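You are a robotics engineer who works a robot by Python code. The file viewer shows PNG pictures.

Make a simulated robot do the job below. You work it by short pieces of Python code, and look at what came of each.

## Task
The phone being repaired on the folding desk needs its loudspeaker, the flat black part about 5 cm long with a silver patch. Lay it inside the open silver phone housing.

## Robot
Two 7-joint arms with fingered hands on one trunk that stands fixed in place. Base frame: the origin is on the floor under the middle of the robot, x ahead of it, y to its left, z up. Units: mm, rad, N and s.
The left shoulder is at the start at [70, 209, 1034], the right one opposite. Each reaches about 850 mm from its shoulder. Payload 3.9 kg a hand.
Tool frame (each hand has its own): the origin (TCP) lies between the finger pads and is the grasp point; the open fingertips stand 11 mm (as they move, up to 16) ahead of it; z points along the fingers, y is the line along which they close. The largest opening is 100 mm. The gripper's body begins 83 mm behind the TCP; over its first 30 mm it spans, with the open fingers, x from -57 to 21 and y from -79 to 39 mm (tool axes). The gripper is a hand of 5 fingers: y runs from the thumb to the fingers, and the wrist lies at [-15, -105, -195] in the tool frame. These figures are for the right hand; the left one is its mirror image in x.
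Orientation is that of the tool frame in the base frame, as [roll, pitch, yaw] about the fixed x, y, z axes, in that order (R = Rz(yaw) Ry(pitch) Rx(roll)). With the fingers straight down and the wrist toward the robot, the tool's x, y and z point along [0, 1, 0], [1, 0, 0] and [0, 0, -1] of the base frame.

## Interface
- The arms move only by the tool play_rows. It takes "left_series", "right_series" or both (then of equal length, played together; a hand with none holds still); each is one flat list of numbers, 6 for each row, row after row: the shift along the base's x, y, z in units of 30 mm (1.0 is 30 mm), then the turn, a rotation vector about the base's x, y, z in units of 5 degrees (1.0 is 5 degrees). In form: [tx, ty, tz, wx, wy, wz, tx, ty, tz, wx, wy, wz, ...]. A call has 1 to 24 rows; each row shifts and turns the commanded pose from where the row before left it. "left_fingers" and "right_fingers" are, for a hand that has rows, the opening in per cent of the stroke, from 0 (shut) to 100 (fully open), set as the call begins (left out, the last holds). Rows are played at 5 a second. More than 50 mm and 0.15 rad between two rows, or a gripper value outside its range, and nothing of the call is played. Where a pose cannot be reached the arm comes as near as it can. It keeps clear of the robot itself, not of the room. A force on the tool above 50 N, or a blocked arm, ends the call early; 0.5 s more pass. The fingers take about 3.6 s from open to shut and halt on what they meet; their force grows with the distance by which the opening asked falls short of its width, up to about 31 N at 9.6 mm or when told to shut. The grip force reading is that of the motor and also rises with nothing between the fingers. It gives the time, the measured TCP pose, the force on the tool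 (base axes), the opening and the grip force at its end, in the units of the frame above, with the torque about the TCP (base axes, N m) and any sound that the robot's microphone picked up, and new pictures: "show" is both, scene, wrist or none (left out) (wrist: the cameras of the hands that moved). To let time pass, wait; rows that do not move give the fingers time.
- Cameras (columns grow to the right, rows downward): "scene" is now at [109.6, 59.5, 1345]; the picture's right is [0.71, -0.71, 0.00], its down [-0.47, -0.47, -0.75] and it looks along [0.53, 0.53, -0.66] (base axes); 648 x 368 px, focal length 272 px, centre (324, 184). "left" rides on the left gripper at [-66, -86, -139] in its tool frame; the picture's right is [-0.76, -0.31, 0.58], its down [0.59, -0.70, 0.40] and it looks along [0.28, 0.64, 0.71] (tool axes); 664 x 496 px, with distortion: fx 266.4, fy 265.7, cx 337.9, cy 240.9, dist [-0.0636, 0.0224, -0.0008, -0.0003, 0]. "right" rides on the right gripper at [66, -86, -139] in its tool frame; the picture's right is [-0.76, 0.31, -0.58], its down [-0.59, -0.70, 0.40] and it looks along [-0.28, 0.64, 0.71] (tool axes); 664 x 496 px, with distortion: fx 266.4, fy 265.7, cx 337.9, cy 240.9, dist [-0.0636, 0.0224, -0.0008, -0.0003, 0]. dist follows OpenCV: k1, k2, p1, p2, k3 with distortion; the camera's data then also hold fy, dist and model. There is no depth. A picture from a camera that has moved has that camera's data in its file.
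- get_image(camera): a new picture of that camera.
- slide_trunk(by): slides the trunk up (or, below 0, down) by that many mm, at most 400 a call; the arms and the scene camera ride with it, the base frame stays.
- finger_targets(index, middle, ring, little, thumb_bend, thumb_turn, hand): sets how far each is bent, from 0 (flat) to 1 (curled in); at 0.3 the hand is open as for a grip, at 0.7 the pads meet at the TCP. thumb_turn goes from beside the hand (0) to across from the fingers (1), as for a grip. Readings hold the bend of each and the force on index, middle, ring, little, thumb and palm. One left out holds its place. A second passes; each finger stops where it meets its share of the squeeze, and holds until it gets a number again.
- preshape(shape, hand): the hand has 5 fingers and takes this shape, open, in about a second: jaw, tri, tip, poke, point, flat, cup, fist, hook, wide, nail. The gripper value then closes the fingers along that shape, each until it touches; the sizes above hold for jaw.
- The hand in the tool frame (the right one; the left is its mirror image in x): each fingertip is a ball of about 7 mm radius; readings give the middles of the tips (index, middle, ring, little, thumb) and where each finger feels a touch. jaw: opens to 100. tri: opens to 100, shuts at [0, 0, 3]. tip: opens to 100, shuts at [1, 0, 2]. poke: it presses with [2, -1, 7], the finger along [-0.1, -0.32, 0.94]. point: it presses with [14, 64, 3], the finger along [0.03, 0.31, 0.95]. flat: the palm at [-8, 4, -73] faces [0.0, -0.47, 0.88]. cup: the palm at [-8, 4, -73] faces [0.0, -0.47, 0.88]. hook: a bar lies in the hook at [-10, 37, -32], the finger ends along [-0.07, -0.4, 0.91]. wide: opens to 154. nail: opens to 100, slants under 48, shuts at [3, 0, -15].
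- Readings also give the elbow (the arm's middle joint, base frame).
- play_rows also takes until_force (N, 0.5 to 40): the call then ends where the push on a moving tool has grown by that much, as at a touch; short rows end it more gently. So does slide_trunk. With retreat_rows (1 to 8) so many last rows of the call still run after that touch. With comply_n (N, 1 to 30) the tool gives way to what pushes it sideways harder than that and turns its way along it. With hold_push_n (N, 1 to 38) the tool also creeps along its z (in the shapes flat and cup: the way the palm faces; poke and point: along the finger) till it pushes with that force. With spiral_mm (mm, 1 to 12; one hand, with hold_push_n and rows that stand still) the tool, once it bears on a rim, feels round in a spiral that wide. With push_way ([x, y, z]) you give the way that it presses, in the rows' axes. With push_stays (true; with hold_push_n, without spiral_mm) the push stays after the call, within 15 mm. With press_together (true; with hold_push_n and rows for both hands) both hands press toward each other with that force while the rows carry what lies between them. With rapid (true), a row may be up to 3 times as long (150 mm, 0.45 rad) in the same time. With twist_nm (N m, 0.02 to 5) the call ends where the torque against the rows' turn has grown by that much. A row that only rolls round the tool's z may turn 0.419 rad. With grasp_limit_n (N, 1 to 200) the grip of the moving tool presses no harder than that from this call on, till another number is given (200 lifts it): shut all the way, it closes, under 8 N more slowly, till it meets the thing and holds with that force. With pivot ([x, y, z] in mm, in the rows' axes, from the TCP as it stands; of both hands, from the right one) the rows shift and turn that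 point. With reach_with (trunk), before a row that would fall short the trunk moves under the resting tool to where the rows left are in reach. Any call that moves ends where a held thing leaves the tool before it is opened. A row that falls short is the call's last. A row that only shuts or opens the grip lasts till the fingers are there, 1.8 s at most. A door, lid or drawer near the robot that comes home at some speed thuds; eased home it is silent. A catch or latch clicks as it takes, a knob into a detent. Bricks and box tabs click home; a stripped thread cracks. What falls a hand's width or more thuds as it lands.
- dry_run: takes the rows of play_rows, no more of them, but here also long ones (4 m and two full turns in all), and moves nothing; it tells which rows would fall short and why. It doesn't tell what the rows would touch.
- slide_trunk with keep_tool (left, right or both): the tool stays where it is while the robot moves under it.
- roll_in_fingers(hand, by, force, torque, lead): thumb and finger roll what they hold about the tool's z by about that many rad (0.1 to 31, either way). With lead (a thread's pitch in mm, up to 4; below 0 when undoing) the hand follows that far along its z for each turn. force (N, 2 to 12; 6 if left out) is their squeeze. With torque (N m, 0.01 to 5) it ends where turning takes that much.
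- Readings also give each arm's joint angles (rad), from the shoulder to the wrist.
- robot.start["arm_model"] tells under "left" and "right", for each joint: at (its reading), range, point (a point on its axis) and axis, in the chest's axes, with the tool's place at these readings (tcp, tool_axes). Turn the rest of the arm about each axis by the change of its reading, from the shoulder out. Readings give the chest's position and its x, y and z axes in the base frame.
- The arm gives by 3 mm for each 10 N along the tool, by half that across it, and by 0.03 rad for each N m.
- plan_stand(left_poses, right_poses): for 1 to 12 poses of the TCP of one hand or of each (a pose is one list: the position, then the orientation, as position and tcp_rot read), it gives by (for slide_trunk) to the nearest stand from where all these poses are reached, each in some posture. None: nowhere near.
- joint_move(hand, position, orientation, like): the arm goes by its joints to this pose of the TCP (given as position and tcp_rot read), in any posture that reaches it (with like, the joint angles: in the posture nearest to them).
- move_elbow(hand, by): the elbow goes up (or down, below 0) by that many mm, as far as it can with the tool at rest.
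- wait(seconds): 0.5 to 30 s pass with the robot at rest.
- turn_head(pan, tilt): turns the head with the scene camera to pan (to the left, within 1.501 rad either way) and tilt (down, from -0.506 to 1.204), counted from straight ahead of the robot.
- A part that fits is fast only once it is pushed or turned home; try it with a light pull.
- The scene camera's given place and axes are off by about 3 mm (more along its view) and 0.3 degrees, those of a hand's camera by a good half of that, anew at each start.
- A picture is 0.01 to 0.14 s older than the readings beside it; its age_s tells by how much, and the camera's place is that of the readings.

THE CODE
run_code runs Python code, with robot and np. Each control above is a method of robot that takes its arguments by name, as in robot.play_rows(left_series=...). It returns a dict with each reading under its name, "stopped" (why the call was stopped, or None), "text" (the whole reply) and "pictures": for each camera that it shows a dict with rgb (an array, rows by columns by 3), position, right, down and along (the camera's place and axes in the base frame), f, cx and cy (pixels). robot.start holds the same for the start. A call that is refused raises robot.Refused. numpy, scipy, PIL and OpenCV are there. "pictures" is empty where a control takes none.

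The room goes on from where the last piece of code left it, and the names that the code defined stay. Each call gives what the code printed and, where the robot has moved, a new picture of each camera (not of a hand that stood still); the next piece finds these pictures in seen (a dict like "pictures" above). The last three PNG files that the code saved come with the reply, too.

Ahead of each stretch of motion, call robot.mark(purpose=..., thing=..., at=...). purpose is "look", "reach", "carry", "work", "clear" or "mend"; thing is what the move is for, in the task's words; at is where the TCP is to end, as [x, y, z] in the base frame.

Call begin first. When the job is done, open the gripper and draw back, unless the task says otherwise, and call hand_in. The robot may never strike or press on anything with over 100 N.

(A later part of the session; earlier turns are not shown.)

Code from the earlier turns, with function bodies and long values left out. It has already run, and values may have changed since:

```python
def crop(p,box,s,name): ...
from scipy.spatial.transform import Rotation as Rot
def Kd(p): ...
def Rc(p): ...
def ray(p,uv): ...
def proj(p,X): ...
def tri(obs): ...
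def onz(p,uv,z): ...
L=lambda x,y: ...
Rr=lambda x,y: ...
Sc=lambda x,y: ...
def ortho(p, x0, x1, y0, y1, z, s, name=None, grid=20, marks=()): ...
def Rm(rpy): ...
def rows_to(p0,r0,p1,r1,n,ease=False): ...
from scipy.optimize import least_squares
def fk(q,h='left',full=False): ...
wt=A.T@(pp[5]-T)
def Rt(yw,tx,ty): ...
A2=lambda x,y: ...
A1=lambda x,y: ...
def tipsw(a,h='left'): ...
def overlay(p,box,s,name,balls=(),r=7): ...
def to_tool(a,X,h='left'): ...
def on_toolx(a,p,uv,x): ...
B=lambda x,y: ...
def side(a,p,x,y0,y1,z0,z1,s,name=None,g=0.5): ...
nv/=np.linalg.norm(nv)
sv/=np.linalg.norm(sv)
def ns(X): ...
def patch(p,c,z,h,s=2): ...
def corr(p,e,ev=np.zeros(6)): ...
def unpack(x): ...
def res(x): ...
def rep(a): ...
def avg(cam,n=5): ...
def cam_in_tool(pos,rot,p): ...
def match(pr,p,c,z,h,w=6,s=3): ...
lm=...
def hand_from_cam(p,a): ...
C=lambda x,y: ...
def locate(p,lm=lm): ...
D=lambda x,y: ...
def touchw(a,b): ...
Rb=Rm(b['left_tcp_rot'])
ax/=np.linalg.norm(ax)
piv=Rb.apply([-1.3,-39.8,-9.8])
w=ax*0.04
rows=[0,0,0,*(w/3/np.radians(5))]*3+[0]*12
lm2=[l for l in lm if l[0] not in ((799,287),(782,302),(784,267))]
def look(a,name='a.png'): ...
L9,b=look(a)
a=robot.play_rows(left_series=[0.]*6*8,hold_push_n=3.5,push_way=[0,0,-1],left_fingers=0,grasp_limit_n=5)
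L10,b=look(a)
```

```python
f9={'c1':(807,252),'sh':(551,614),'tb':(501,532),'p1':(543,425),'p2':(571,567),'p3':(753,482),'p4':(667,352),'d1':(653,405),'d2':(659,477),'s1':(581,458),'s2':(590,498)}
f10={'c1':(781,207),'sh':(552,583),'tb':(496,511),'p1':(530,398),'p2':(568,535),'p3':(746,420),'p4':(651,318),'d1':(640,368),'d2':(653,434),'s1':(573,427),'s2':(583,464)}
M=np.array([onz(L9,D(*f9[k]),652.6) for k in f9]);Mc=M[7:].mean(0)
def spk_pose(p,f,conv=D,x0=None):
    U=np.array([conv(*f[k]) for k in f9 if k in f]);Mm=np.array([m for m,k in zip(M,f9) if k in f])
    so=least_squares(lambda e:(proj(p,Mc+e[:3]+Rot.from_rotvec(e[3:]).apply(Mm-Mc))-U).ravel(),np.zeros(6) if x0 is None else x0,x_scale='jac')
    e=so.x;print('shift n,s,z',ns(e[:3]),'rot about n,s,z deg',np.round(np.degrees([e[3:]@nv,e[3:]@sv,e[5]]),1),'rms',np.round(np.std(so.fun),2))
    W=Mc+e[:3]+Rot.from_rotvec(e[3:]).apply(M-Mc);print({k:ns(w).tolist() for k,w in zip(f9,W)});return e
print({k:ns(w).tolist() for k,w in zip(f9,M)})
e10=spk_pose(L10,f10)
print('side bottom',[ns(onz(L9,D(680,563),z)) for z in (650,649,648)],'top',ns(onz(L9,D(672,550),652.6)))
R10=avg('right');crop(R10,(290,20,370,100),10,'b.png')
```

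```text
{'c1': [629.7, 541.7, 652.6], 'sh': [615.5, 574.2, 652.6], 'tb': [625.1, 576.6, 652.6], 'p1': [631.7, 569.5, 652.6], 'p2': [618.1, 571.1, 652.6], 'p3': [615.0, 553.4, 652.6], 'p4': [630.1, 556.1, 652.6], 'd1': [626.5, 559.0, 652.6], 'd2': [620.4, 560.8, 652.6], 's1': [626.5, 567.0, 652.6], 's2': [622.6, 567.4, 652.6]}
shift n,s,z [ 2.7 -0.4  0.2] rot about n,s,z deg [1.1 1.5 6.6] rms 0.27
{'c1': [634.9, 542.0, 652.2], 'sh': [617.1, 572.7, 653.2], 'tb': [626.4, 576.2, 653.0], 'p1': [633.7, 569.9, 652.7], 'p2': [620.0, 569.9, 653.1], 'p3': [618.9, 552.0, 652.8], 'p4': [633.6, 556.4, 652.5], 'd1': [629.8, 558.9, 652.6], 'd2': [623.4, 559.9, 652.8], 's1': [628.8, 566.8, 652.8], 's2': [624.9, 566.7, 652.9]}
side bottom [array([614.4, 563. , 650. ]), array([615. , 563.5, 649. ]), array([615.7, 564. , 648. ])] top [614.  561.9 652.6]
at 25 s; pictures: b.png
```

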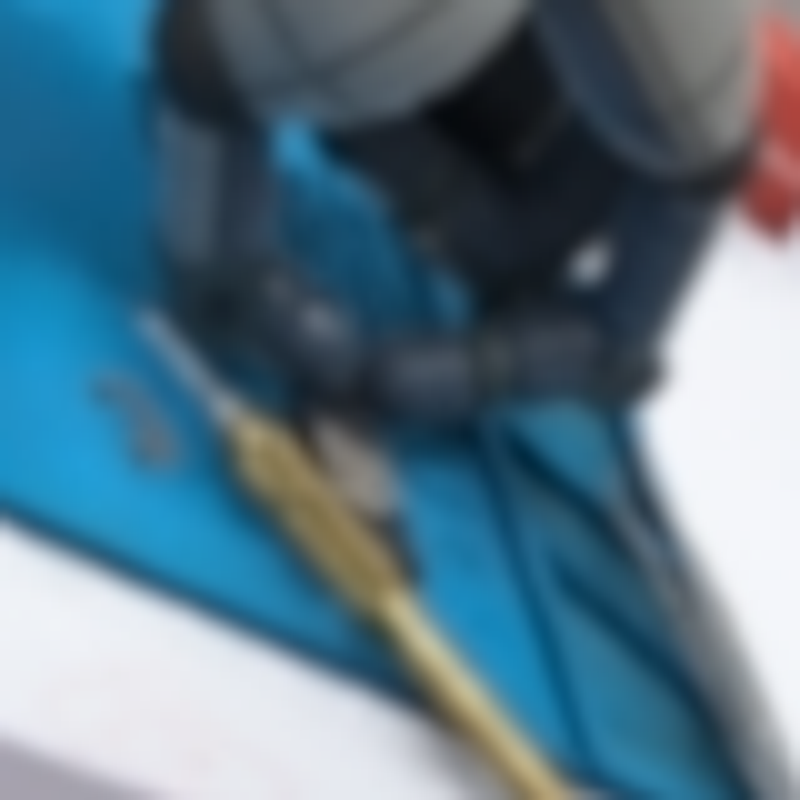

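```python
Rb=Rm(b['left_tcp_rot']);pc=np.array([-1.6,0.1,-9.5]);piv=Rb.apply(pc);P0=b['left_position']+piv
P1=np.array([792,368,P0[2]]);P2=np.array([756,387,P0[2]])
N=18;tt=np.linspace(0,1,N+1);tt=0.5*tt+0.5*(3*tt**2-2*tt**3)
path=np.array([(1-t)**2*P0+2*t*(1-t)*P1+t*t*P2 for t in tt]);yws=(1.76-1.274)*(1-(1-tt)**1.5)
rows=[];rows_tcp=[]
for i in range(N):
    rows+=[*((path[i+1]-path[i])/30),0,0,(yws[i+1]-yws[i])/np.radians(5)]
Rs=[Rot.from_rotvec([0,0,y])*Rb for y in yws]
print([round(np.linalg.norm(q+R.apply(wt-pc)-[70.7,210.1,835])) for q,R in zip(path,Rs)])
# clearance of the part's corner and lug from the screwdriver
sd=[(np.array([750,326.]),1),(np.array([754,315.]),1),(np.array([757,304.]),2.5),(np.array([758,301.]),4.5)]+[(np.array([759,297.])+k*np.array([8,-30.]),5.5) for k in np.linspace(0,1,10)]
cs_=[618*nv+541*sv,613*nv+551*sv,612*nv+571*sv]
print([round(min(np.linalg.norm((q+Rot.from_rotvec([0,0,y]).apply(c-P0))[:2]-s_)-r_ for c in cs_ for s_,r_ in sd),1) for q,y in zip(path,yws)])
robot.mark(purpose='mend',thing='loudspeaker',at=[float(x) for x in P2-Rs[-1].apply(pc)])
a=robot.play_rows(left_series=[float(x) for x in rows],hold_push_n=2.5,push_way=[0,0,-1],pivot=[float(x) for x in piv],grasp_limit_n=3);rep(a)
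L11,b=look(a)
```

```text
[626, 625, 624, 622, 621, 619, 617, 615, 612, 610, 607, 604, 602, 599, 596, 593, 590, 588, 586]
[np.float64(2.6), np.float64(3.7), np.float64(5.1), np.float64(6.4), np.float64(7.8), np.float64(9.0), np.float64(10.2), np.float64(11.9), np.float64(13.4), np.float64(15.4), np.float64(14.5), np.float64(13.8), np.float64(13.9), np.float64(13.0), np.float64(11.7), np.float64(11.2), np.float64(11.3), np.float64(12.0), np.float64(12.9)]
time_s: 29.2
left_position: [756.7, 388.9, 643.1]
left_tcp_rot: [3.051, -0.115, 1.756]
left_contact_force: [0.7, -1.5, 1.2]
left_wrist_torque: [0.0, 0.03, 0.01]
left_gripper_width: 1.4
left_finger_force: 2.6
left_shape: nail
left_bend: [0.78, 0.97, 0.99, 1.0, 0.47, 1.0]
left_finger forces: [4.3, 0.1, 0.0, 0.0, 2.8, 0.0]
left_fingertips: [[-3.6, 6.8, -16.3], [8.0, -13.8, -42.1], [23.3, -18.8, -48.8], [33.1, -17.1, -56.2], [-1.9, -9.6, -15.9]]
left_touch: [[-2.6, 4.0, -9.4], -, -, -, [-0.2, -3.8, -8.8]]
left_joint angles: [1.895, -0.105, -0.834, 0.916, -2.121, 0.665, 2.321]
left_elbow: [349.0, 204.3, 907.6]
left joints allow a turn about the tool's z of: [0.524, -0.349]
chest position: [0.7, 1.4, 835.1]
stopped None tips [array([574. , 632.8, 659.4]), array([559.1, 625.9, 657.7])]
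1 [ 0.9986 -0.8396 -0.5014  0.0002  0.0003 -0.0001] [0.01]
tips by picture [array([575. , 632.5, 659.7]), array([560.1, 625.5, 658. ])] [ 3.05  -0.115  1.758] touch [(0, array([572.2, 632.9, 652.7])), (4, array([564.3, 630.9, 651.7]))]
at 29 s; pictures: scene, left, a.png
```

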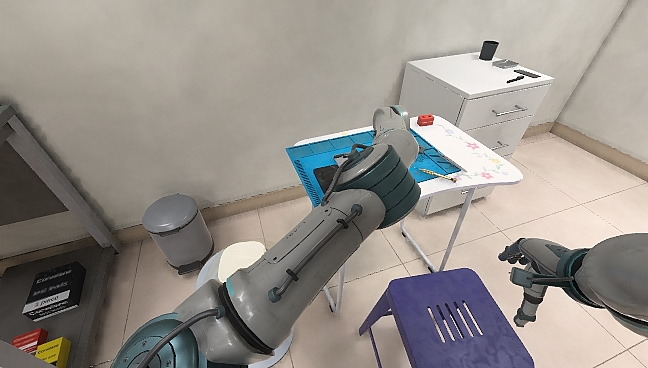

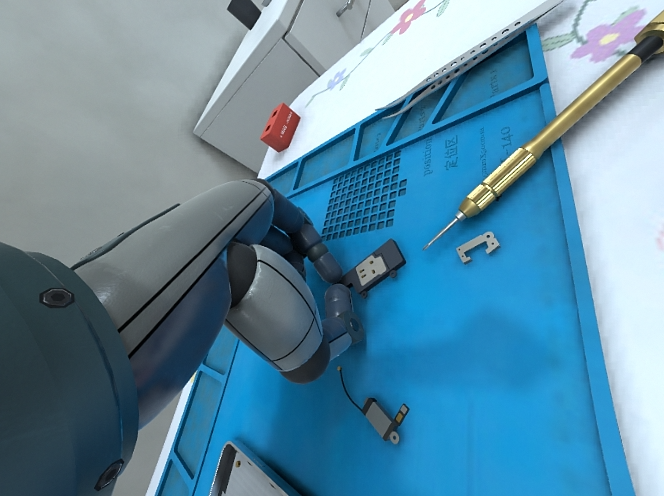

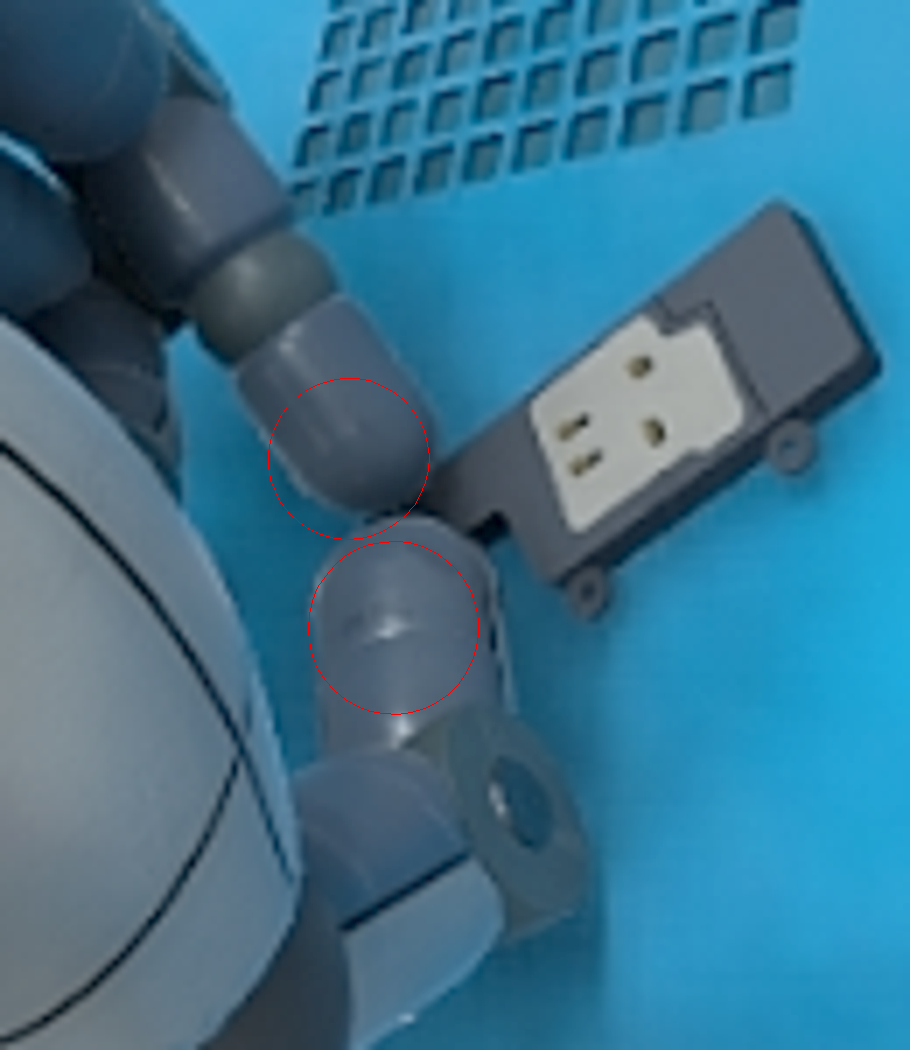

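```python
robot.mark(purpose='carry',thing='loudspeaker',at=[757,389,655])
rows=[]
for dz in (1.5,2,2.5,3,3): rows+=[0,0,dz/30,0,0,0]
a=robot.play_rows(left_series=rows);rep(a)
def look(a,name='a.png'):
    Lx=avg('left');b=hand_from_cam(Lx,a);t=tipsw(b)[[0,4]];print('tips by camera pose',np.round(t,1).tolist(),np.round(b['left_position'],1),np.round(b['left_tcp_rot'],3),'touch',[np.round(b['left_position']+Rm(b['left_tcp_rot']).apply(t),1) for t in a.get('left_touch',[]) if t is not None])
    overlay(Lx,(280,210,410,360),7,name,t);return Lx,b
L12,b=look(a)
```

```text
time_s: 30.4
left_position: [756.6, 388.9, 652.6]
left_tcp_rot: [3.051, -0.115, 1.756]
left_contact_force: [0.0, 0.7, 0.4]
left_wrist_torque: [0.01, 0.01, -0.04]
left_gripper_width: 0.1
left_finger_force: 3.2
left_shape: nail
left_bend: [0.8, 0.96, 0.98, 1.0, 0.48, 1.0]
left_finger forces: [0.1, 0.0, 0.1, 0.0, 0.0, 0.1]
left_fingertips: [[-5.1, 3.5, -17.8], [8.5, -13.7, -40.7], [23.9, -18.6, -48.1], [33.1, -17.1, -56.2], [-3.6, -8.0, -14.9]]
left_joint angles: [1.906, -0.11, -0.848, 0.915, -2.131, 0.686, 2.327]
left_elbow: [348.6, 197.8, 909.6]
left joints allow a turn about the tool's z of: [0.698, -0.349]
chest position: [0.8, 1.4, 835.2]
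stopped in row 5 (left hand): the held thing left the tool; the commanded pose is now the measured one
stopped stopped in row 5 (left hand): the held thing left the tool; the commanded pose is now the measured one tips [array([571.8, 629.6, 669.9]), array([561.3, 625.4, 666.2])]
tips by camera pose [[759.7, 383.2, 668.9], [748.3, 383.0, 665.1]] [756.5 389.9 651.5] [ 3.048 -0.117  1.758] touch []
at 30 s; pictures: scene, left, a.png
```

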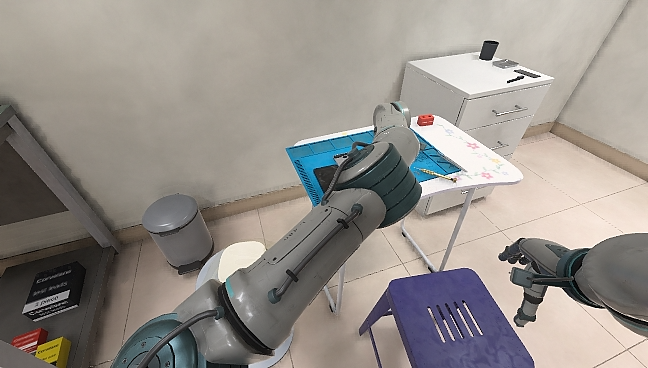

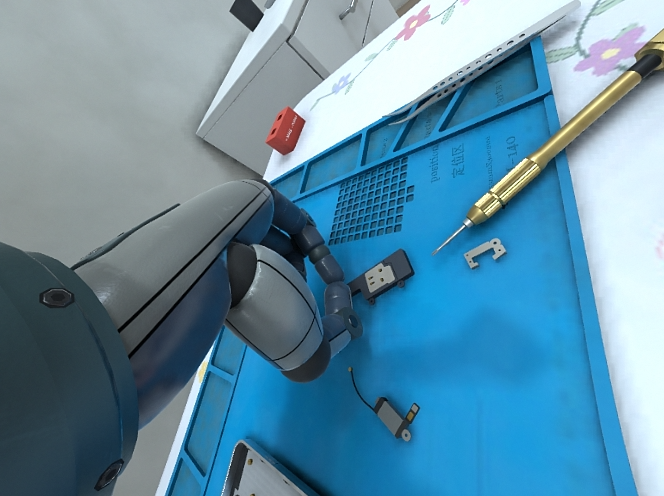

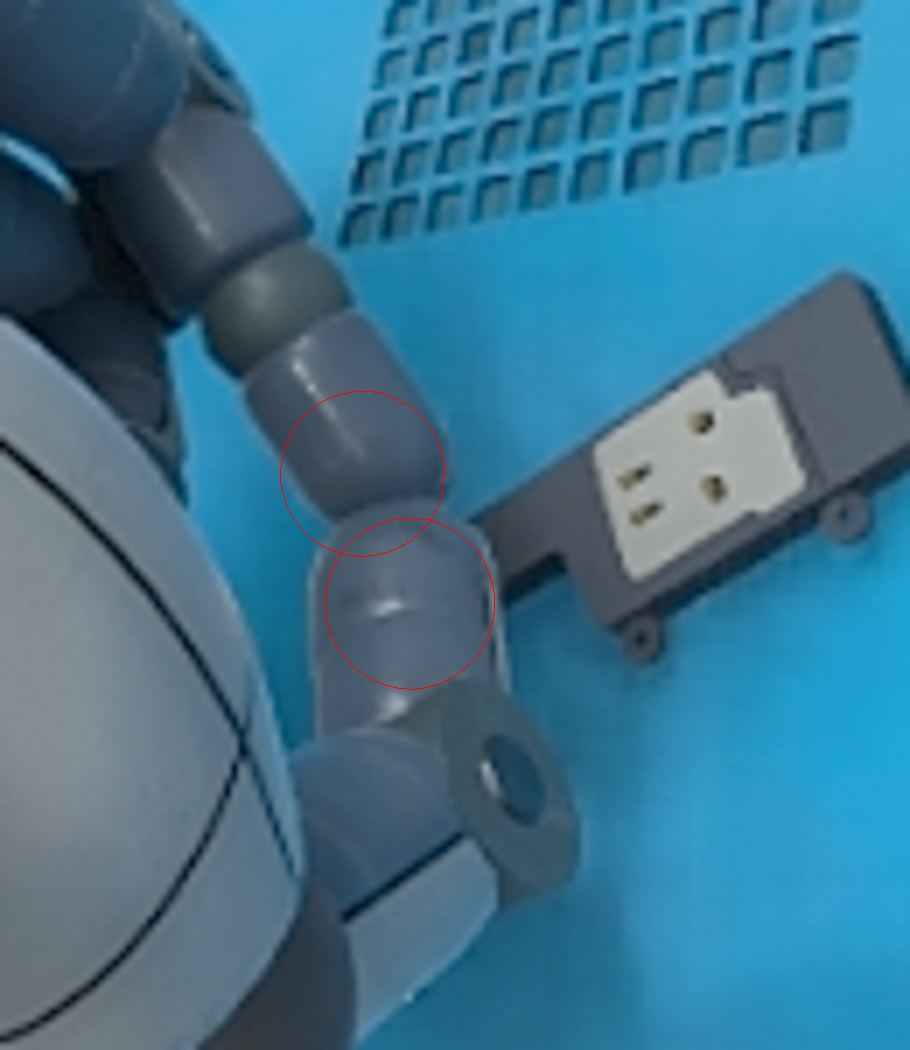

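```python
f11={'c1':(779,200),'sh':(553,583),'tb':(498,511),'p1':(530,400),'p2':(570,534),'p3':(746,416),'p4':(650,316),'d1':(640,365),'d2':(654,432),'s1':(573,427),'s2':(584,463)}
f12={'c1':(845,269),'sh':(606,628),'tb':(555,553),'p1':(594,441),'p2':(629,581),'p3':(808,486),'p4':(711,370),'d1':(700,421),'d2':(713,489),'s1':(634,477),'s2':(644,516)}
e11=spk_pose(L11,f11,x0=np.array([-25,60,0,0,0,.5]))
e12=spk_pose(L12,f12,x0=np.array([-25,60,0,0,0,.5]))
def spk_frame(e):
    W=dict(zip(f9,Mc+e[:3]+Rot.from_rotvec(e[3:]).apply(M-Mc)));return W
for zt in (652,653):
    W={k:onz(L12,D(*v),zt) for k,v in f12.items()};W['tr']=onz(L12,D(475,512),zt);W['lug1']=onz(L12,D(641,638),zt-1.5);W['lug2']=onz(L12,D(843,514),zt-1.5);W['le']=onz(L12,D(740,542),zt)
    u=W['tr']-W['c1'];u/=np.linalg.norm(u);v=np.array([u[1],-u[0],0])
    print(zt,np.degrees(np.arctan2(u[1],u[0])),{k:np.round([(w-W['c1'])@v,(w-W['c1'])@u],1).tolist() for k,w in W.items()})
    mid=(W['lug1']+W['lug2'])/2
    Cb=W['c1']+u*((mid-W['c1'])@u)+v*((W['le']-W['c1'])@v)/2;print('body centre',Cb)
ortho(L12,660,840,280,440,652.5,6,'a.png',10,marks=[(Cb[0],Cb[1],1),(*(Cb-v*22)[:2],8),(*(Cb+v*21)[:2],7),(*(Cb-v*44)[:2],9)])
```

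```text
shift n,s,z [-46.5  45.2   0.7] rot about n,s,z deg [-0.4  1.9 35. ] rms 0.22
{'c1': [594.8, 594.1, 653.0], 'sh': [564.5, 612.6, 653.6], 'tb': [571.0, 620.1, 653.3], 'p1': [580.5, 618.0, 653.0], 'p2': [568.4, 611.6, 653.5], 'p3': [575.9, 595.3, 653.5], 'p4': [586.8, 606.2, 653.0], 'd1': [582.2, 606.5, 653.1], 'd2': [576.2, 604.4, 653.4], 's1': [577.6, 613.0, 653.2], 's2': [574.2, 611.1, 653.3]}
shift n,s,z [-49.8  46.4   0.4] rot about n,s,z deg [ 0.4  0.4 31. ] rms 0.29
{'c1': [590.3, 594.1, 652.7], 'sh': [561.4, 614.7, 653.1], 'tb': [568.4, 621.7, 653.1], 'p1': [577.8, 619.0, 653.0], 'p2': [565.3, 613.3, 653.0], 'p3': [571.6, 596.6, 652.9], 'p4': [583.2, 606.7, 652.9], 'd1': [578.7, 607.3, 652.9], 'd2': [572.5, 605.7, 652.9], 's1': [574.5, 614.1, 653.0], 's2': [571.0, 612.5, 653.0]}
652 93.23598313214941 {'c1': [0.0, 0.0], 'sh': [-17.6, 31.3], 'tb': [-8.5, 34.5], 'p1': [-0.6, 27.6], 'p2': [-14.9, 27.9], 'p3': [-15.9, 9.7], 'p4': [-1.1, 14.5], 'd1': [-5.0, 17.0], 'd2': [-11.5, 17.8], 's1': [-6.2, 24.7], 's2': [-10.1, 24.8], 'tr': [0.0, 41.9], 'lug1': [-19.2, 29.2], 'lug2': [-18.8, 8.4], 'le': [-17.1, 16.9]}
body centre [755.18636989 361.21195727 652.        ]
653 93.23598313214944 {'c1': [0.0, 0.0], 'sh': [-17.5, 31.0], 'tb': [-8.5, 34.2], 'p1': [-0.6, 27.4], 'p2': [-14.7, 27.7], 'p3': [-15.8, 9.6], 'p4': [-1.1, 14.4], 'd1': [-4.9, 16.9], 'd2': [-11.4, 17.7], 's1': [-6.2, 24.5], 's2': [-10.1, 24.6], 'tr': [0.0, 41.6], 'lug1': [-19.1, 28.9], 'lug2': [-18.6, 8.3], 'le': [-17.0, 16.8]}
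body centre [754.52715067 360.6530471  653.        ]
at 30 s; pictures: a.png
```

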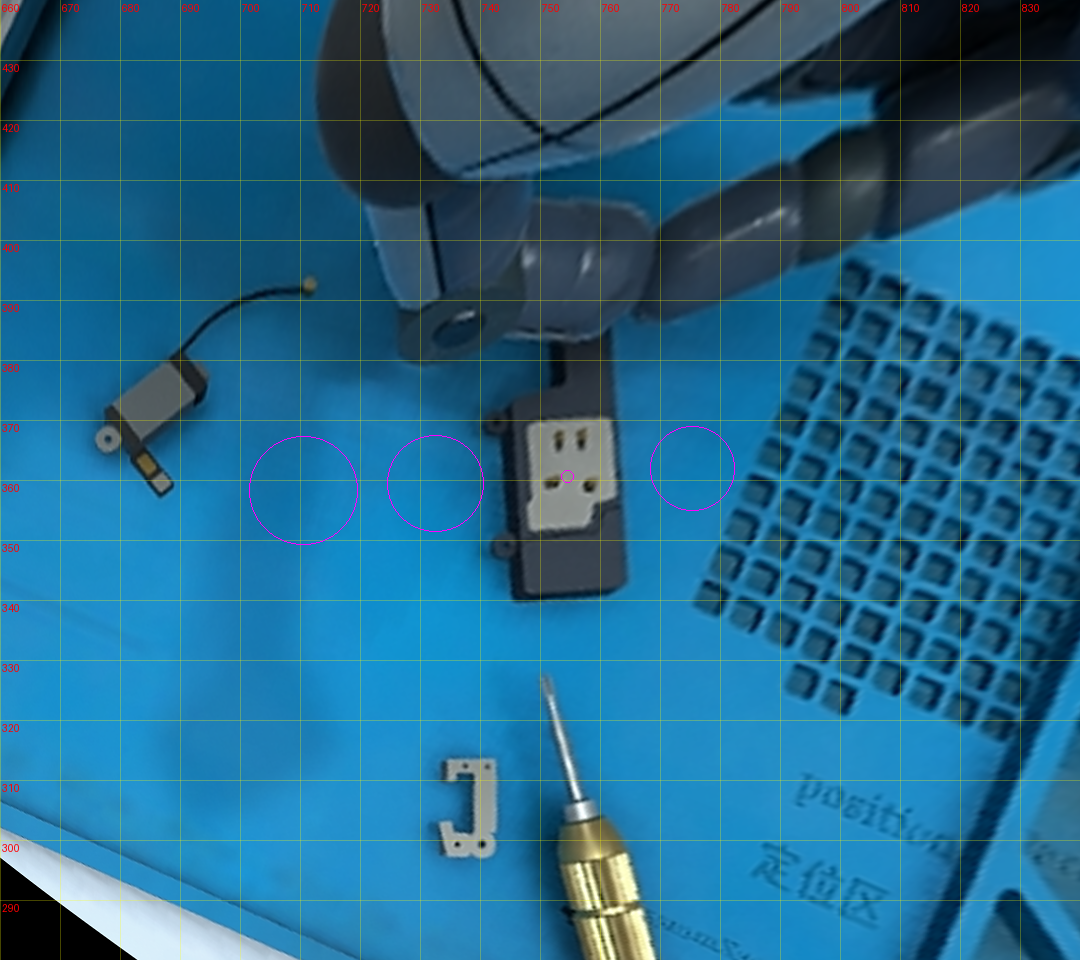

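```python
Rg=Rt(1.655,0.0,0.0);pc=np.array([-2.7,-0.2,-6.5])
p=np.array([754.7,361.3,649.7+6])-Rg.apply(pc)
print(p,np.linalg.norm(p+Rg.apply(wt)-[70.7,210.1,835]))
r=rows_to(b['left_position'],b['left_tcp_rot'],p,Rg.as_euler('xyz'),7,True)
d=robot.dry_run(left_series=r)['text'];print(d)
if d.startswith('every'):
    robot.mark(purpose='mend',thing='loudspeaker',at=[float(x) for x in p-[0,0,6]])
    a=robot.play_rows(left_series=r,left_fingers=27,grasp_limit_n=200);rep(a)
    if a['left_gripper_width']>25 and np.linalg.norm(np.array(a['left_position'])[:2]-p[:2])<3.5:
        a=robot.play_rows(left_series=[0,0,-1.5/30,0,0,0]*8,until_force=3);rep(a)
        a=robot.play_rows(left_series=[0.]*6*4,hold_push_n=4);rep(a)
    L13,b=look(a)
```

```text
[754.67221004 364.00725465 649.2       ] 599.745285205205
every row is in reach
left fingertips at the last pose, as now bent (base frame): [[759.0, 358.0, 668.0], [740.0, 370.0, 691.0], [734.0, 385.0, 698.0], [735.0, 394.0, 706.0], [747.0, 359.0, 666.0]]
time_s: 32.2
left_position: [755.3, 362.3, 649.6]
left_tcp_rot: [-3.136, -0.001, 1.655]
left_contact_force: [0.0, 0.0, -0.2]
left_wrist_torque: [0.02, -0.01, -0.01]
left_gripper_width: 26.6
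left_finger_force: 0.1
left_shape: nail
left_bend: [0.71, 0.91, 0.94, 0.96, 0.48, 1.0]
left_finger forces: [0.0, 0.0, 0.1, 0.0, 0.1, 0.0]
left_fingertips: [[-3.5, 21.1, -13.9], [9.0, -12.4, -32.4], [24.1, -16.8, -41.1], [32.5, -15.2, -49.5], [-1.8, -20.7, -15.3]]
left_joint angles: [1.878, -0.037, -0.826, 0.775, -2.194, 0.906, 2.269]
left_elbow: [353.0, 219.3, 903.0]
left joints allow a turn about the tool's z of: [0.349, -0.524]
chest position: [0.9, 1.4, 835.2]
stopped None tips [array([595.4, 615.4, 663.4]), array([557.1, 598.7, 665. ])]
time_s: 34.1
left_position: [756.0, 363.4, 642.4]
left_tcp_rot: [-3.138, -0.001, 1.655]
left_contact_force: [-0.7, 0.1, 1.4]
left_wrist_torque: [0.01, 0.01, 0.03]
left_gripper_width: 27.1
left_finger_force: 0.1
left_shape: nail
left_bend: [0.71, 0.91, 0.94, 0.96, 0.48, 1.0]
left_finger forces: [0.9, 0.0, 0.1, 0.0, 0.0, 0.0]
left_fingertips: [[-3.5, 21.1, -13.9], [9.0, -12.4, -32.4], [24.1, -16.8, -41.1], [32.5, -15.2, -49.5], [-1.8, -20.7, -15.3]]
left_touch: [[-6.1, 20.0, -4.0], -, -, -, -]
left_joint angles: [1.871, -0.037, -0.822, 0.78, -2.182, 0.895, 2.264]
left_elbow: [351.3, 219.3, 901.0]
left joints allow a turn about the tool's z of: [0.349, -0.524]
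chest position: [0.8, 1.4, 835.1]
stopped in row 7 (left hand): the force on the tool changed by as much as was asked; the commanded pose now lies on the row's line, as far along as the tool got
stopped stopped in row 7 (left hand): the force on the tool changed by as much as was asked; the commanded pose now lies on the row's line, as far along as the tool got tips [array([595.6, 616.7, 656.2]), array([557.3, 600. , 657.8])]
time_s: 35.4
left_position: [755.7, 362.8, 643.8]
left_tcp_rot: [3.14, -0.004, 1.654]
left_contact_force: [-0.5, 0.1, 4.0]
left_mean force: [0.61, -0.65, 3.06]
left_wrist_torque: [0.01, -0.1, 0.0]
left_gripper_width: 26.5
left_finger_force: 0.1
left_shape: nail
left_bend: [0.71, 0.91, 0.94, 0.96, 0.48, 1.0]
left_finger forces: [4.6, 0.0, 0.0, 0.0, 0.1, 0.0]
left_fingertips: [[-2.2, 20.2, -13.9], [9.0, -12.4, -32.4], [24.1, -16.8, -41.1], [32.5, -15.2, -49.5], [-1.8, -20.7, -15.3]]
left_touch: [[-5.0, 20.6, -5.0], -, -, -, -]
left_joint angles: [1.868, -0.033, -0.822, 0.777, -2.178, 0.89, 2.262]
left_elbow: [349.9, 219.1, 902.6]
left joints allow a turn about the tool's z of: [0.349, -0.524]
chest position: [0.4, 1.2, 835.2]
stopped None tips [array([594.2, 616.7, 657.7]), array([557.2, 599.3, 659.1])]
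tips by camera pose [[775.9, 363.9, 658.1], [735.2, 360.8, 659.4]] [755.7 364.4 644.2] [ 3.139 -0.002  1.656] touch [array([776.6, 361.1, 649.2])]
at 35 s; pictures: scene, left, a.png
```

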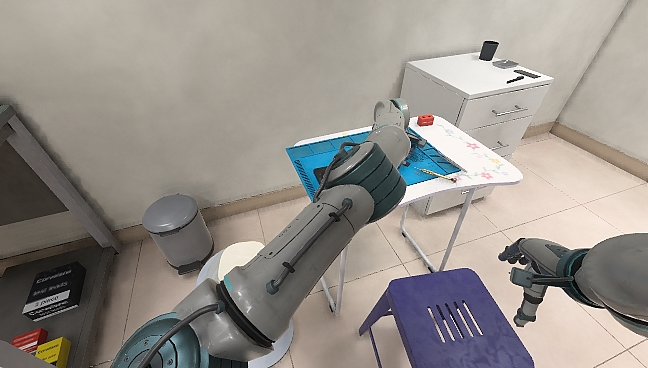

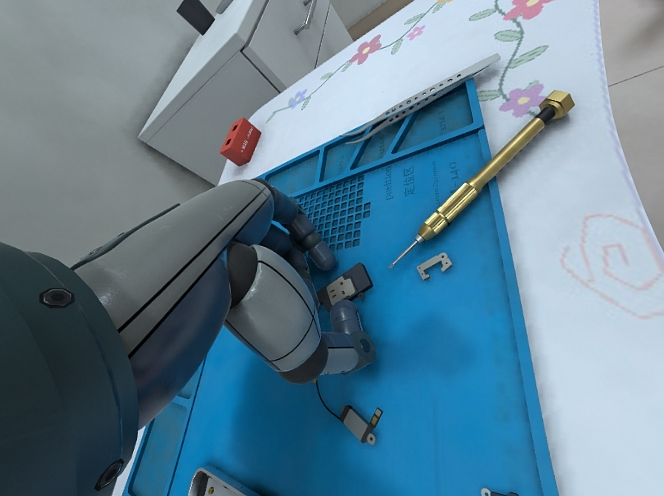

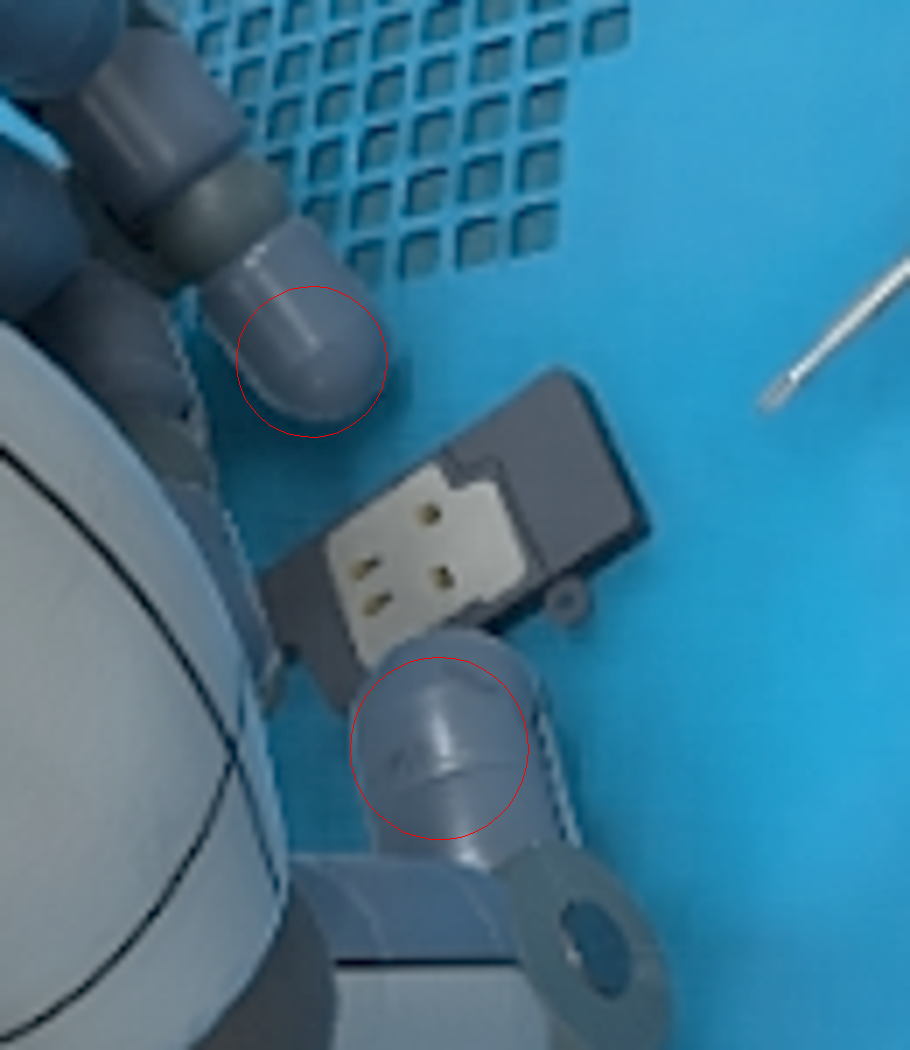

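```python
zt=649.0+3.3
pp={k:to_tool(b,onz(L13,D(*v),zt)) for k,v in {'c1':(560,366),'r':(330,528),'l':(540,572),'l2':(634,520)}.items()};pp['lug2']=to_tool(b,onz(L13,D(567,599),zt-1.5))
print({k:np.round(v,1).tolist() for k,v in pp.items()})
ymid=(pp['c1'][1]*.3+pp['r'][1]*.7+pp['l'][1])/2;print(ymid)
sh=Rm(b['left_tcp_rot']).apply([0,np.clip(ymid-1.3,-2.5,2.5),0]);print(sh)
rows=[float(x) for x in [*(sh/4/30),0,0,0]*4]+[0.]*6*2
a=robot.play_rows(left_series=rows,hold_push_n=4,left_fingers=13);rep(a)
a=robot.play_rows(left_series=[0.]*6*4,hold_push_n=4.5);rep(a)
L14,b=look(a)
```

```text
{'c1': [-22.0, 7.4, -8.1], 'r': [4.9, 7.8, -8.1], 'l': [-12.6, -8.5, -8.2], 'l2': [-22.1, -9.5, -8.2], 'lug2': [-13.3, -11.2, -6.7]}
-0.4271605836087602
[-1.72089466 -0.14689408 -0.00523186]
time_s: 37.8
left_position: [751.9, 362.4, 642.6]
left_tcp_rot: [-3.137, -0.001, 1.656]
left_contact_force: [-0.8, -0.5, 1.0]
left_wrist_torque: [-0.01, -0.03, -0.01]
left_gripper_width: 13.3
left_finger_force: 0.1
left_shape: nail
left_bend: [0.74, 0.93, 0.94, 0.97, 0.47, 1.0]
left_finger forces: [1.3, 0.0, 0.1, 0.0, 0.1, 0.1]
left_fingertips: [[-3.2, 14.1, -14.6], [7.6, -13.2, -34.8], [24.5, -16.4, -41.8], [33.2, -16.4, -51.6], [-3.5, -13.8, -15.2]]
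left_touch: [[-4.6, 11.5, -8.2], -, -, -, -]
left_joint angles: [1.874, -0.038, -0.82, 0.791, -2.176, 0.892, 2.255]
left_elbow: [355.2, 218.6, 900.7]
left joints allow a turn about the tool's z of: [0.349, -0.524]
chest position: [0.7, 1.4, 835.1]
stopped in row 5 (left hand): the held thing left the tool; the commanded pose is now the measured one
stopped stopped in row 5 (left hand): the held thing left the tool; the commanded pose is now the measured one tips [array([585.7, 611.5, 657.1]), array([560.8, 599.1, 657.9])]
time_s: 38.7
left_position: [754.6, 362.5, 642.1]
left_tcp_rot: [3.141, -0.003, 1.654]
left_contact_force: [0.3, 0.0, 4.5]
left_mean force: [0.68, 0.15, 3.42]
left_wrist_torque: [0.0, -0.03, -0.02]
left_gripper_width: 12.6
left_finger_force: 0.1
left_shape: nail
left_bend: [0.74, 0.91, 0.93, 0.96, 0.48, 1.0]
left_finger forces: [4.7, 0.0, 0.0, 0.1, 0.2, 0.0]
left_fingertips: [[-3.2, 14.1, -14.6], [8.2, -11.4, -33.1], [23.3, -16.4, -40.4], [33.4, -16.4, -47.6], [-2.6, -15.3, -15.6]]
left_touch: [[-6.0, 12.3, -7.2], -, -, -, -]
left_joint angles: [1.873, -0.038, -0.82, 0.789, -2.173, 0.888, 2.255]
left_elbow: [355.2, 218.6, 900.7]
left joints allow a turn about the tool's z of: [0.349, -0.524]
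chest position: [0.5, 1.3, 835.2]
stopped None tips [array([588.2, 612.5, 656.7]), array([561.5, 600.3, 657.7])]
tips by camera pose [[769.2, 362.1, 658.3], [739.9, 360.2, 659.2]] [754.9 364.2 643.7] [ 3.139 -0.002  1.655] touch [array([767.7, 359.2, 650.9])]
at 39 s; pictures: scene, left, a.png
```

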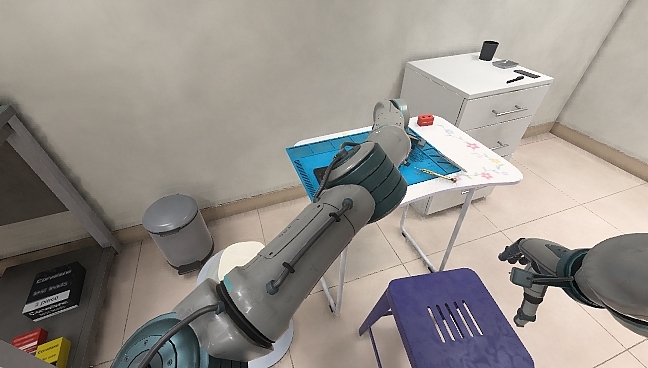

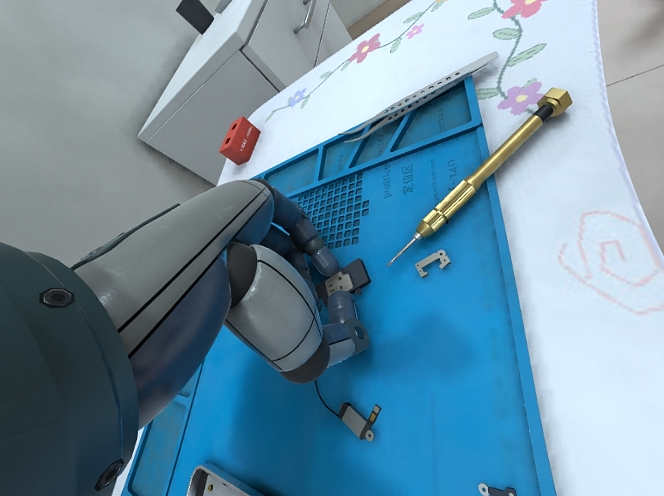

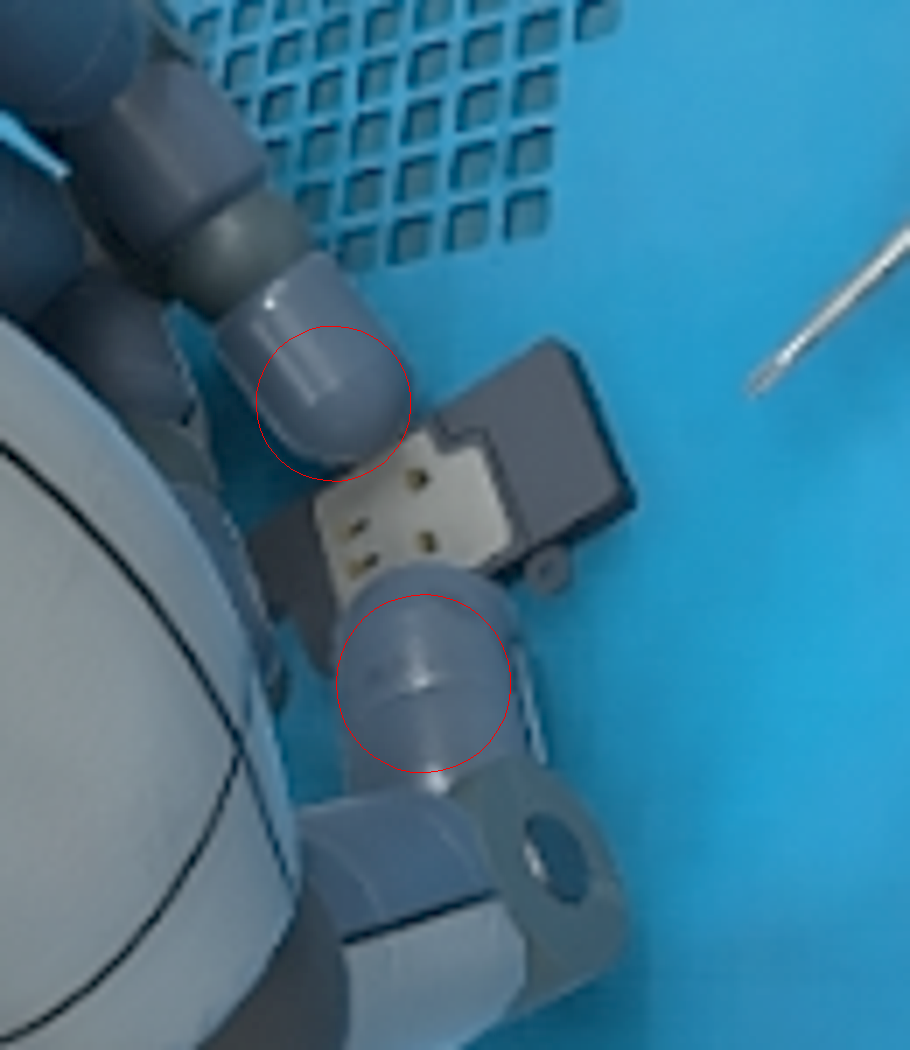

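```python
def on_toolz(b,p,uv,z):
    o,v=ray(p,uv);o=to_tool(b,o);v=Rm(b['left_tcp_rot']).inv().apply(v);return o+v*(z-o[2])/v[2]
print({k:np.round(on_toolz(b,L14,D(*v),-10.3),1).tolist() for k,v in {'c1':(550,335),'r':(316,488),'l':(525,537),'l2':(620,487)}.items()})
Rb=Rm(b['left_tcp_rot']);ax=Rb.apply([1,0,0]);piv=Rb.apply([-4,12,-7.3]);w=-ax*0.05
print('thumb nail moves',Rot.from_rotvec(w).apply(Rb.apply([-3,-9,-7.5])-piv)-(Rb.apply([-3,-9,-7.5])-piv))
rows=[0,0,0,*(w/3/np.radians(5))]*3+[0]*12
a=robot.play_rows(left_series=[float(x) for x in rows],hold_push_n=5,push_way=[0,0,-1],pivot=[float(x) for x in piv]);rep(a)
L15,b=look(a)
```

```text
{'c1': [-23.1, 9.2, -10.3], 'r': [3.7, 10.8, -10.3], 'l': [-13.5, -6.2, -10.3], 'l2': [-22.9, -7.4, -10.3]}
thumb nail moves [ 0.01912995  0.00343562 -1.04975833]
time_s: 40.0
left_position: [754.8, 362.6, 641.7]
left_tcp_rot: [3.096, 0.003, 1.655]
left_contact_force: [0.4, -1.3, 4.2]
left_mean force: [0.18, -1.33, 4.95]
left_wrist_torque: [-0.01, -0.02, -0.01]
left_gripper_width: 12.8
left_finger_force: 0.0
left_shape: nail
left_bend: [0.74, 0.91, 0.93, 0.96, 0.47, 1.0]
left_finger forces: [3.8, 0.1, 0.0, 0.1, 1.4, 0.0]
left_fingertips: [[-3.3, 14.5, -13.6], [8.2, -11.4, -33.1], [23.3, -16.4, -40.4], [33.4, -16.4, -47.6], [-1.8, -14.3, -15.1]]
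left_touch: [[-5.9, 12.2, -6.7], -, -, -, [-0.2, -13.6, -8.7]]
left_joint angles: [1.911, -0.054, -0.773, 0.876, -2.1, 0.803, 2.185]
left_elbow: [348.7, 215.6, 911.5]
left joints allow a turn about the tool's z of: [0.524, -0.524]
chest position: [0.4, 1.2, 835.2]
stopped None tips [array([588.1, 612.6, 656. ]), array([561.5, 601.4, 656.1])]
tips by camera pose [[768.1, 361.8, 657.0], [739.2, 360.8, 657.0]] [754.  363.9 642.7] [3.092 0.    1.656] touch [array([766.4, 359. , 650. ]), array([740.1, 362.5, 650.7])]
at 40 s; pictures: scene, a.png
```

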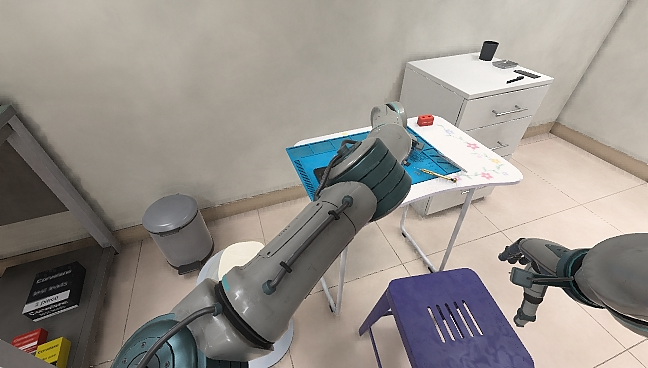

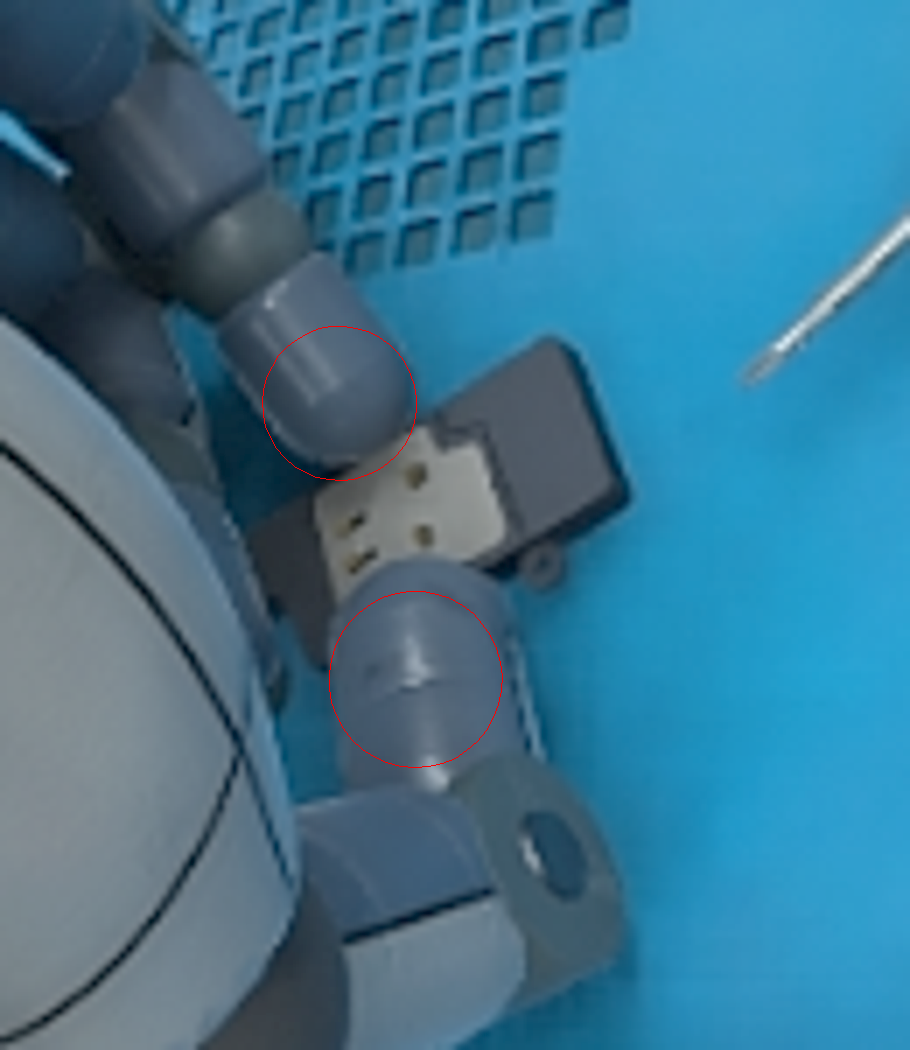

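```python
a=robot.play_rows(left_series=[0.]*6*6,hold_push_n=4.5,push_way=[0,0,-1],left_fingers=0,grasp_limit_n=5);rep(a)
L16,b=look(a)
```

```text
time_s: 41.6
left_position: [754.2, 363.0, 641.6]
left_tcp_rot: [3.094, 0.0, 1.656]
left_contact_force: [-1.9, -0.5, 4.0]
left_mean force: [-0.8, -0.26, 4.49]
left_wrist_torque: [0.0, 0.02, -0.01]
left_gripper_width: 11.6
left_finger_force: 4.9
left_shape: nail
left_bend: [0.75, 1.0, 1.0, 1.0, 0.47, 1.0]
left_finger forces: [6.1, 0.0, 0.0, 0.1, 6.4, 0.0]
left_fingertips: [[-4.0, 13.0, -14.7], [8.2, -15.4, -46.4], [22.9, -19.0, -53.2], [32.3, -17.2, -60.3], [-3.9, -12.8, -14.9]]
left_touch: [[-2.1, 10.2, -10.1], -, -, -, [-1.2, -7.3, -8.9]]
left_joint angles: [1.911, -0.054, -0.775, 0.878, -2.1, 0.803, 2.187]
left_elbow: [348.7, 215.6, 911.5]
left joints allow a turn about the tool's z of: [0.524, -0.524]
chest position: [0.4, -0.3, 833.9]
stopped None tips [array([586.3, 611.4, 656.9]), array([563.1, 600.2, 655.9])]
tips by camera pose [[766.1, 361.3, 657.9], [740.4, 359.2, 656.8]] [753.5 364.3 642.6] [ 3.093 -0.     1.657] touch [array([763.4, 363. , 653.2]), array([745.9, 362.4, 651.1])]
at 42 s; pictures: scene, a.png
```

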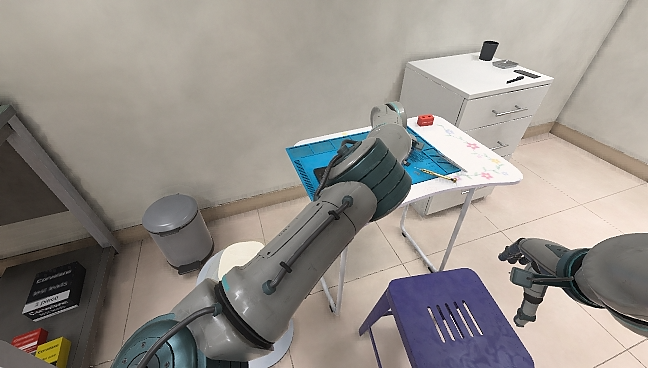

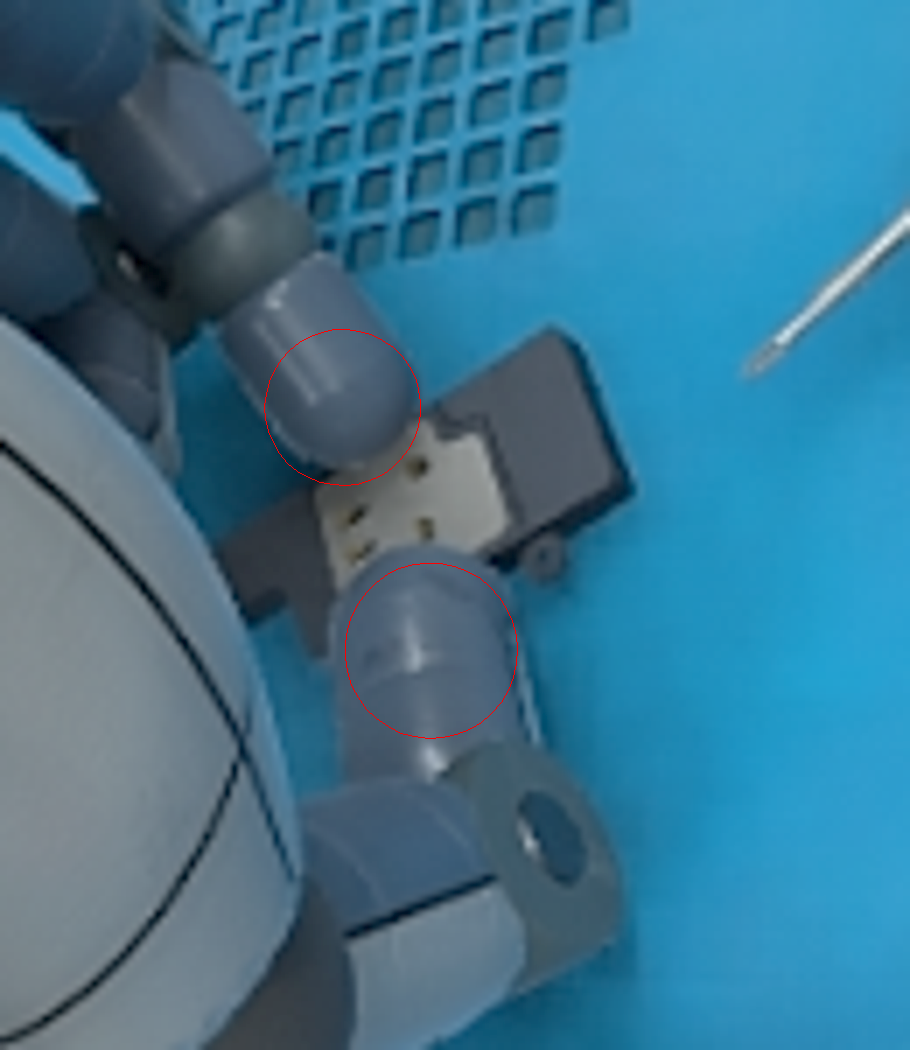

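```python
robot.mark(purpose='carry',thing='loudspeaker',at=[754,363,666])
rows=[]
for dz in (3,6,8,7): rows+=[0,0,dz/30,0,0,0]
a=robot.play_rows(left_series=rows);rep(a)
L17,b=look(a)
```

```text
time_s: 42.8
left_position: [754.6, 363.6, 662.2]
left_tcp_rot: [3.097, 0.001, 1.653]
left_contact_force: [0.0, 0.9, 0.3]
left_wrist_torque: [-0.01, -0.02, 0.0]
left_gripper_width: 11.1
left_finger_force: 5.1
left_shape: nail
left_bend: [0.75, 1.0, 1.0, 1.0, 0.47, 1.0]
left_finger forces: [3.2, 0.1, 0.0, 0.0, 3.0, 0.0]
left_fingertips: [[-2.6, 12.9, -14.8], [8.2, -15.4, -46.4], [22.9, -19.0, -53.2], [32.3, -17.2, -60.3], [-3.7, -13.5, -16.6]]
left_touch: [[1.3, 10.8, -8.1], -, -, -, [1.3, -6.9, -7.9]]
left_joint angles: [1.936, -0.063, -0.799, 0.876, -2.121, 0.845, 2.197]
left_elbow: [347.2, 213.2, 919.5]
left joints allow a turn about the tool's z of: [0.524, -0.524]
chest position: [0.8, -0.1, 833.8]
stopped None tips [array([585.8, 613.3, 677.6]), array([562.5, 600.8, 678.2])]
tips by camera pose [[765.2, 361.7, 676.5], [738.9, 358.4, 677.1]] [752.8 363.3 661.1] [3.096 0.001 1.656] touch [array([763.1, 365.5, 669.7]), array([745.5, 364. , 668.7])]
at 43 s; pictures: scene, left, a.png
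```

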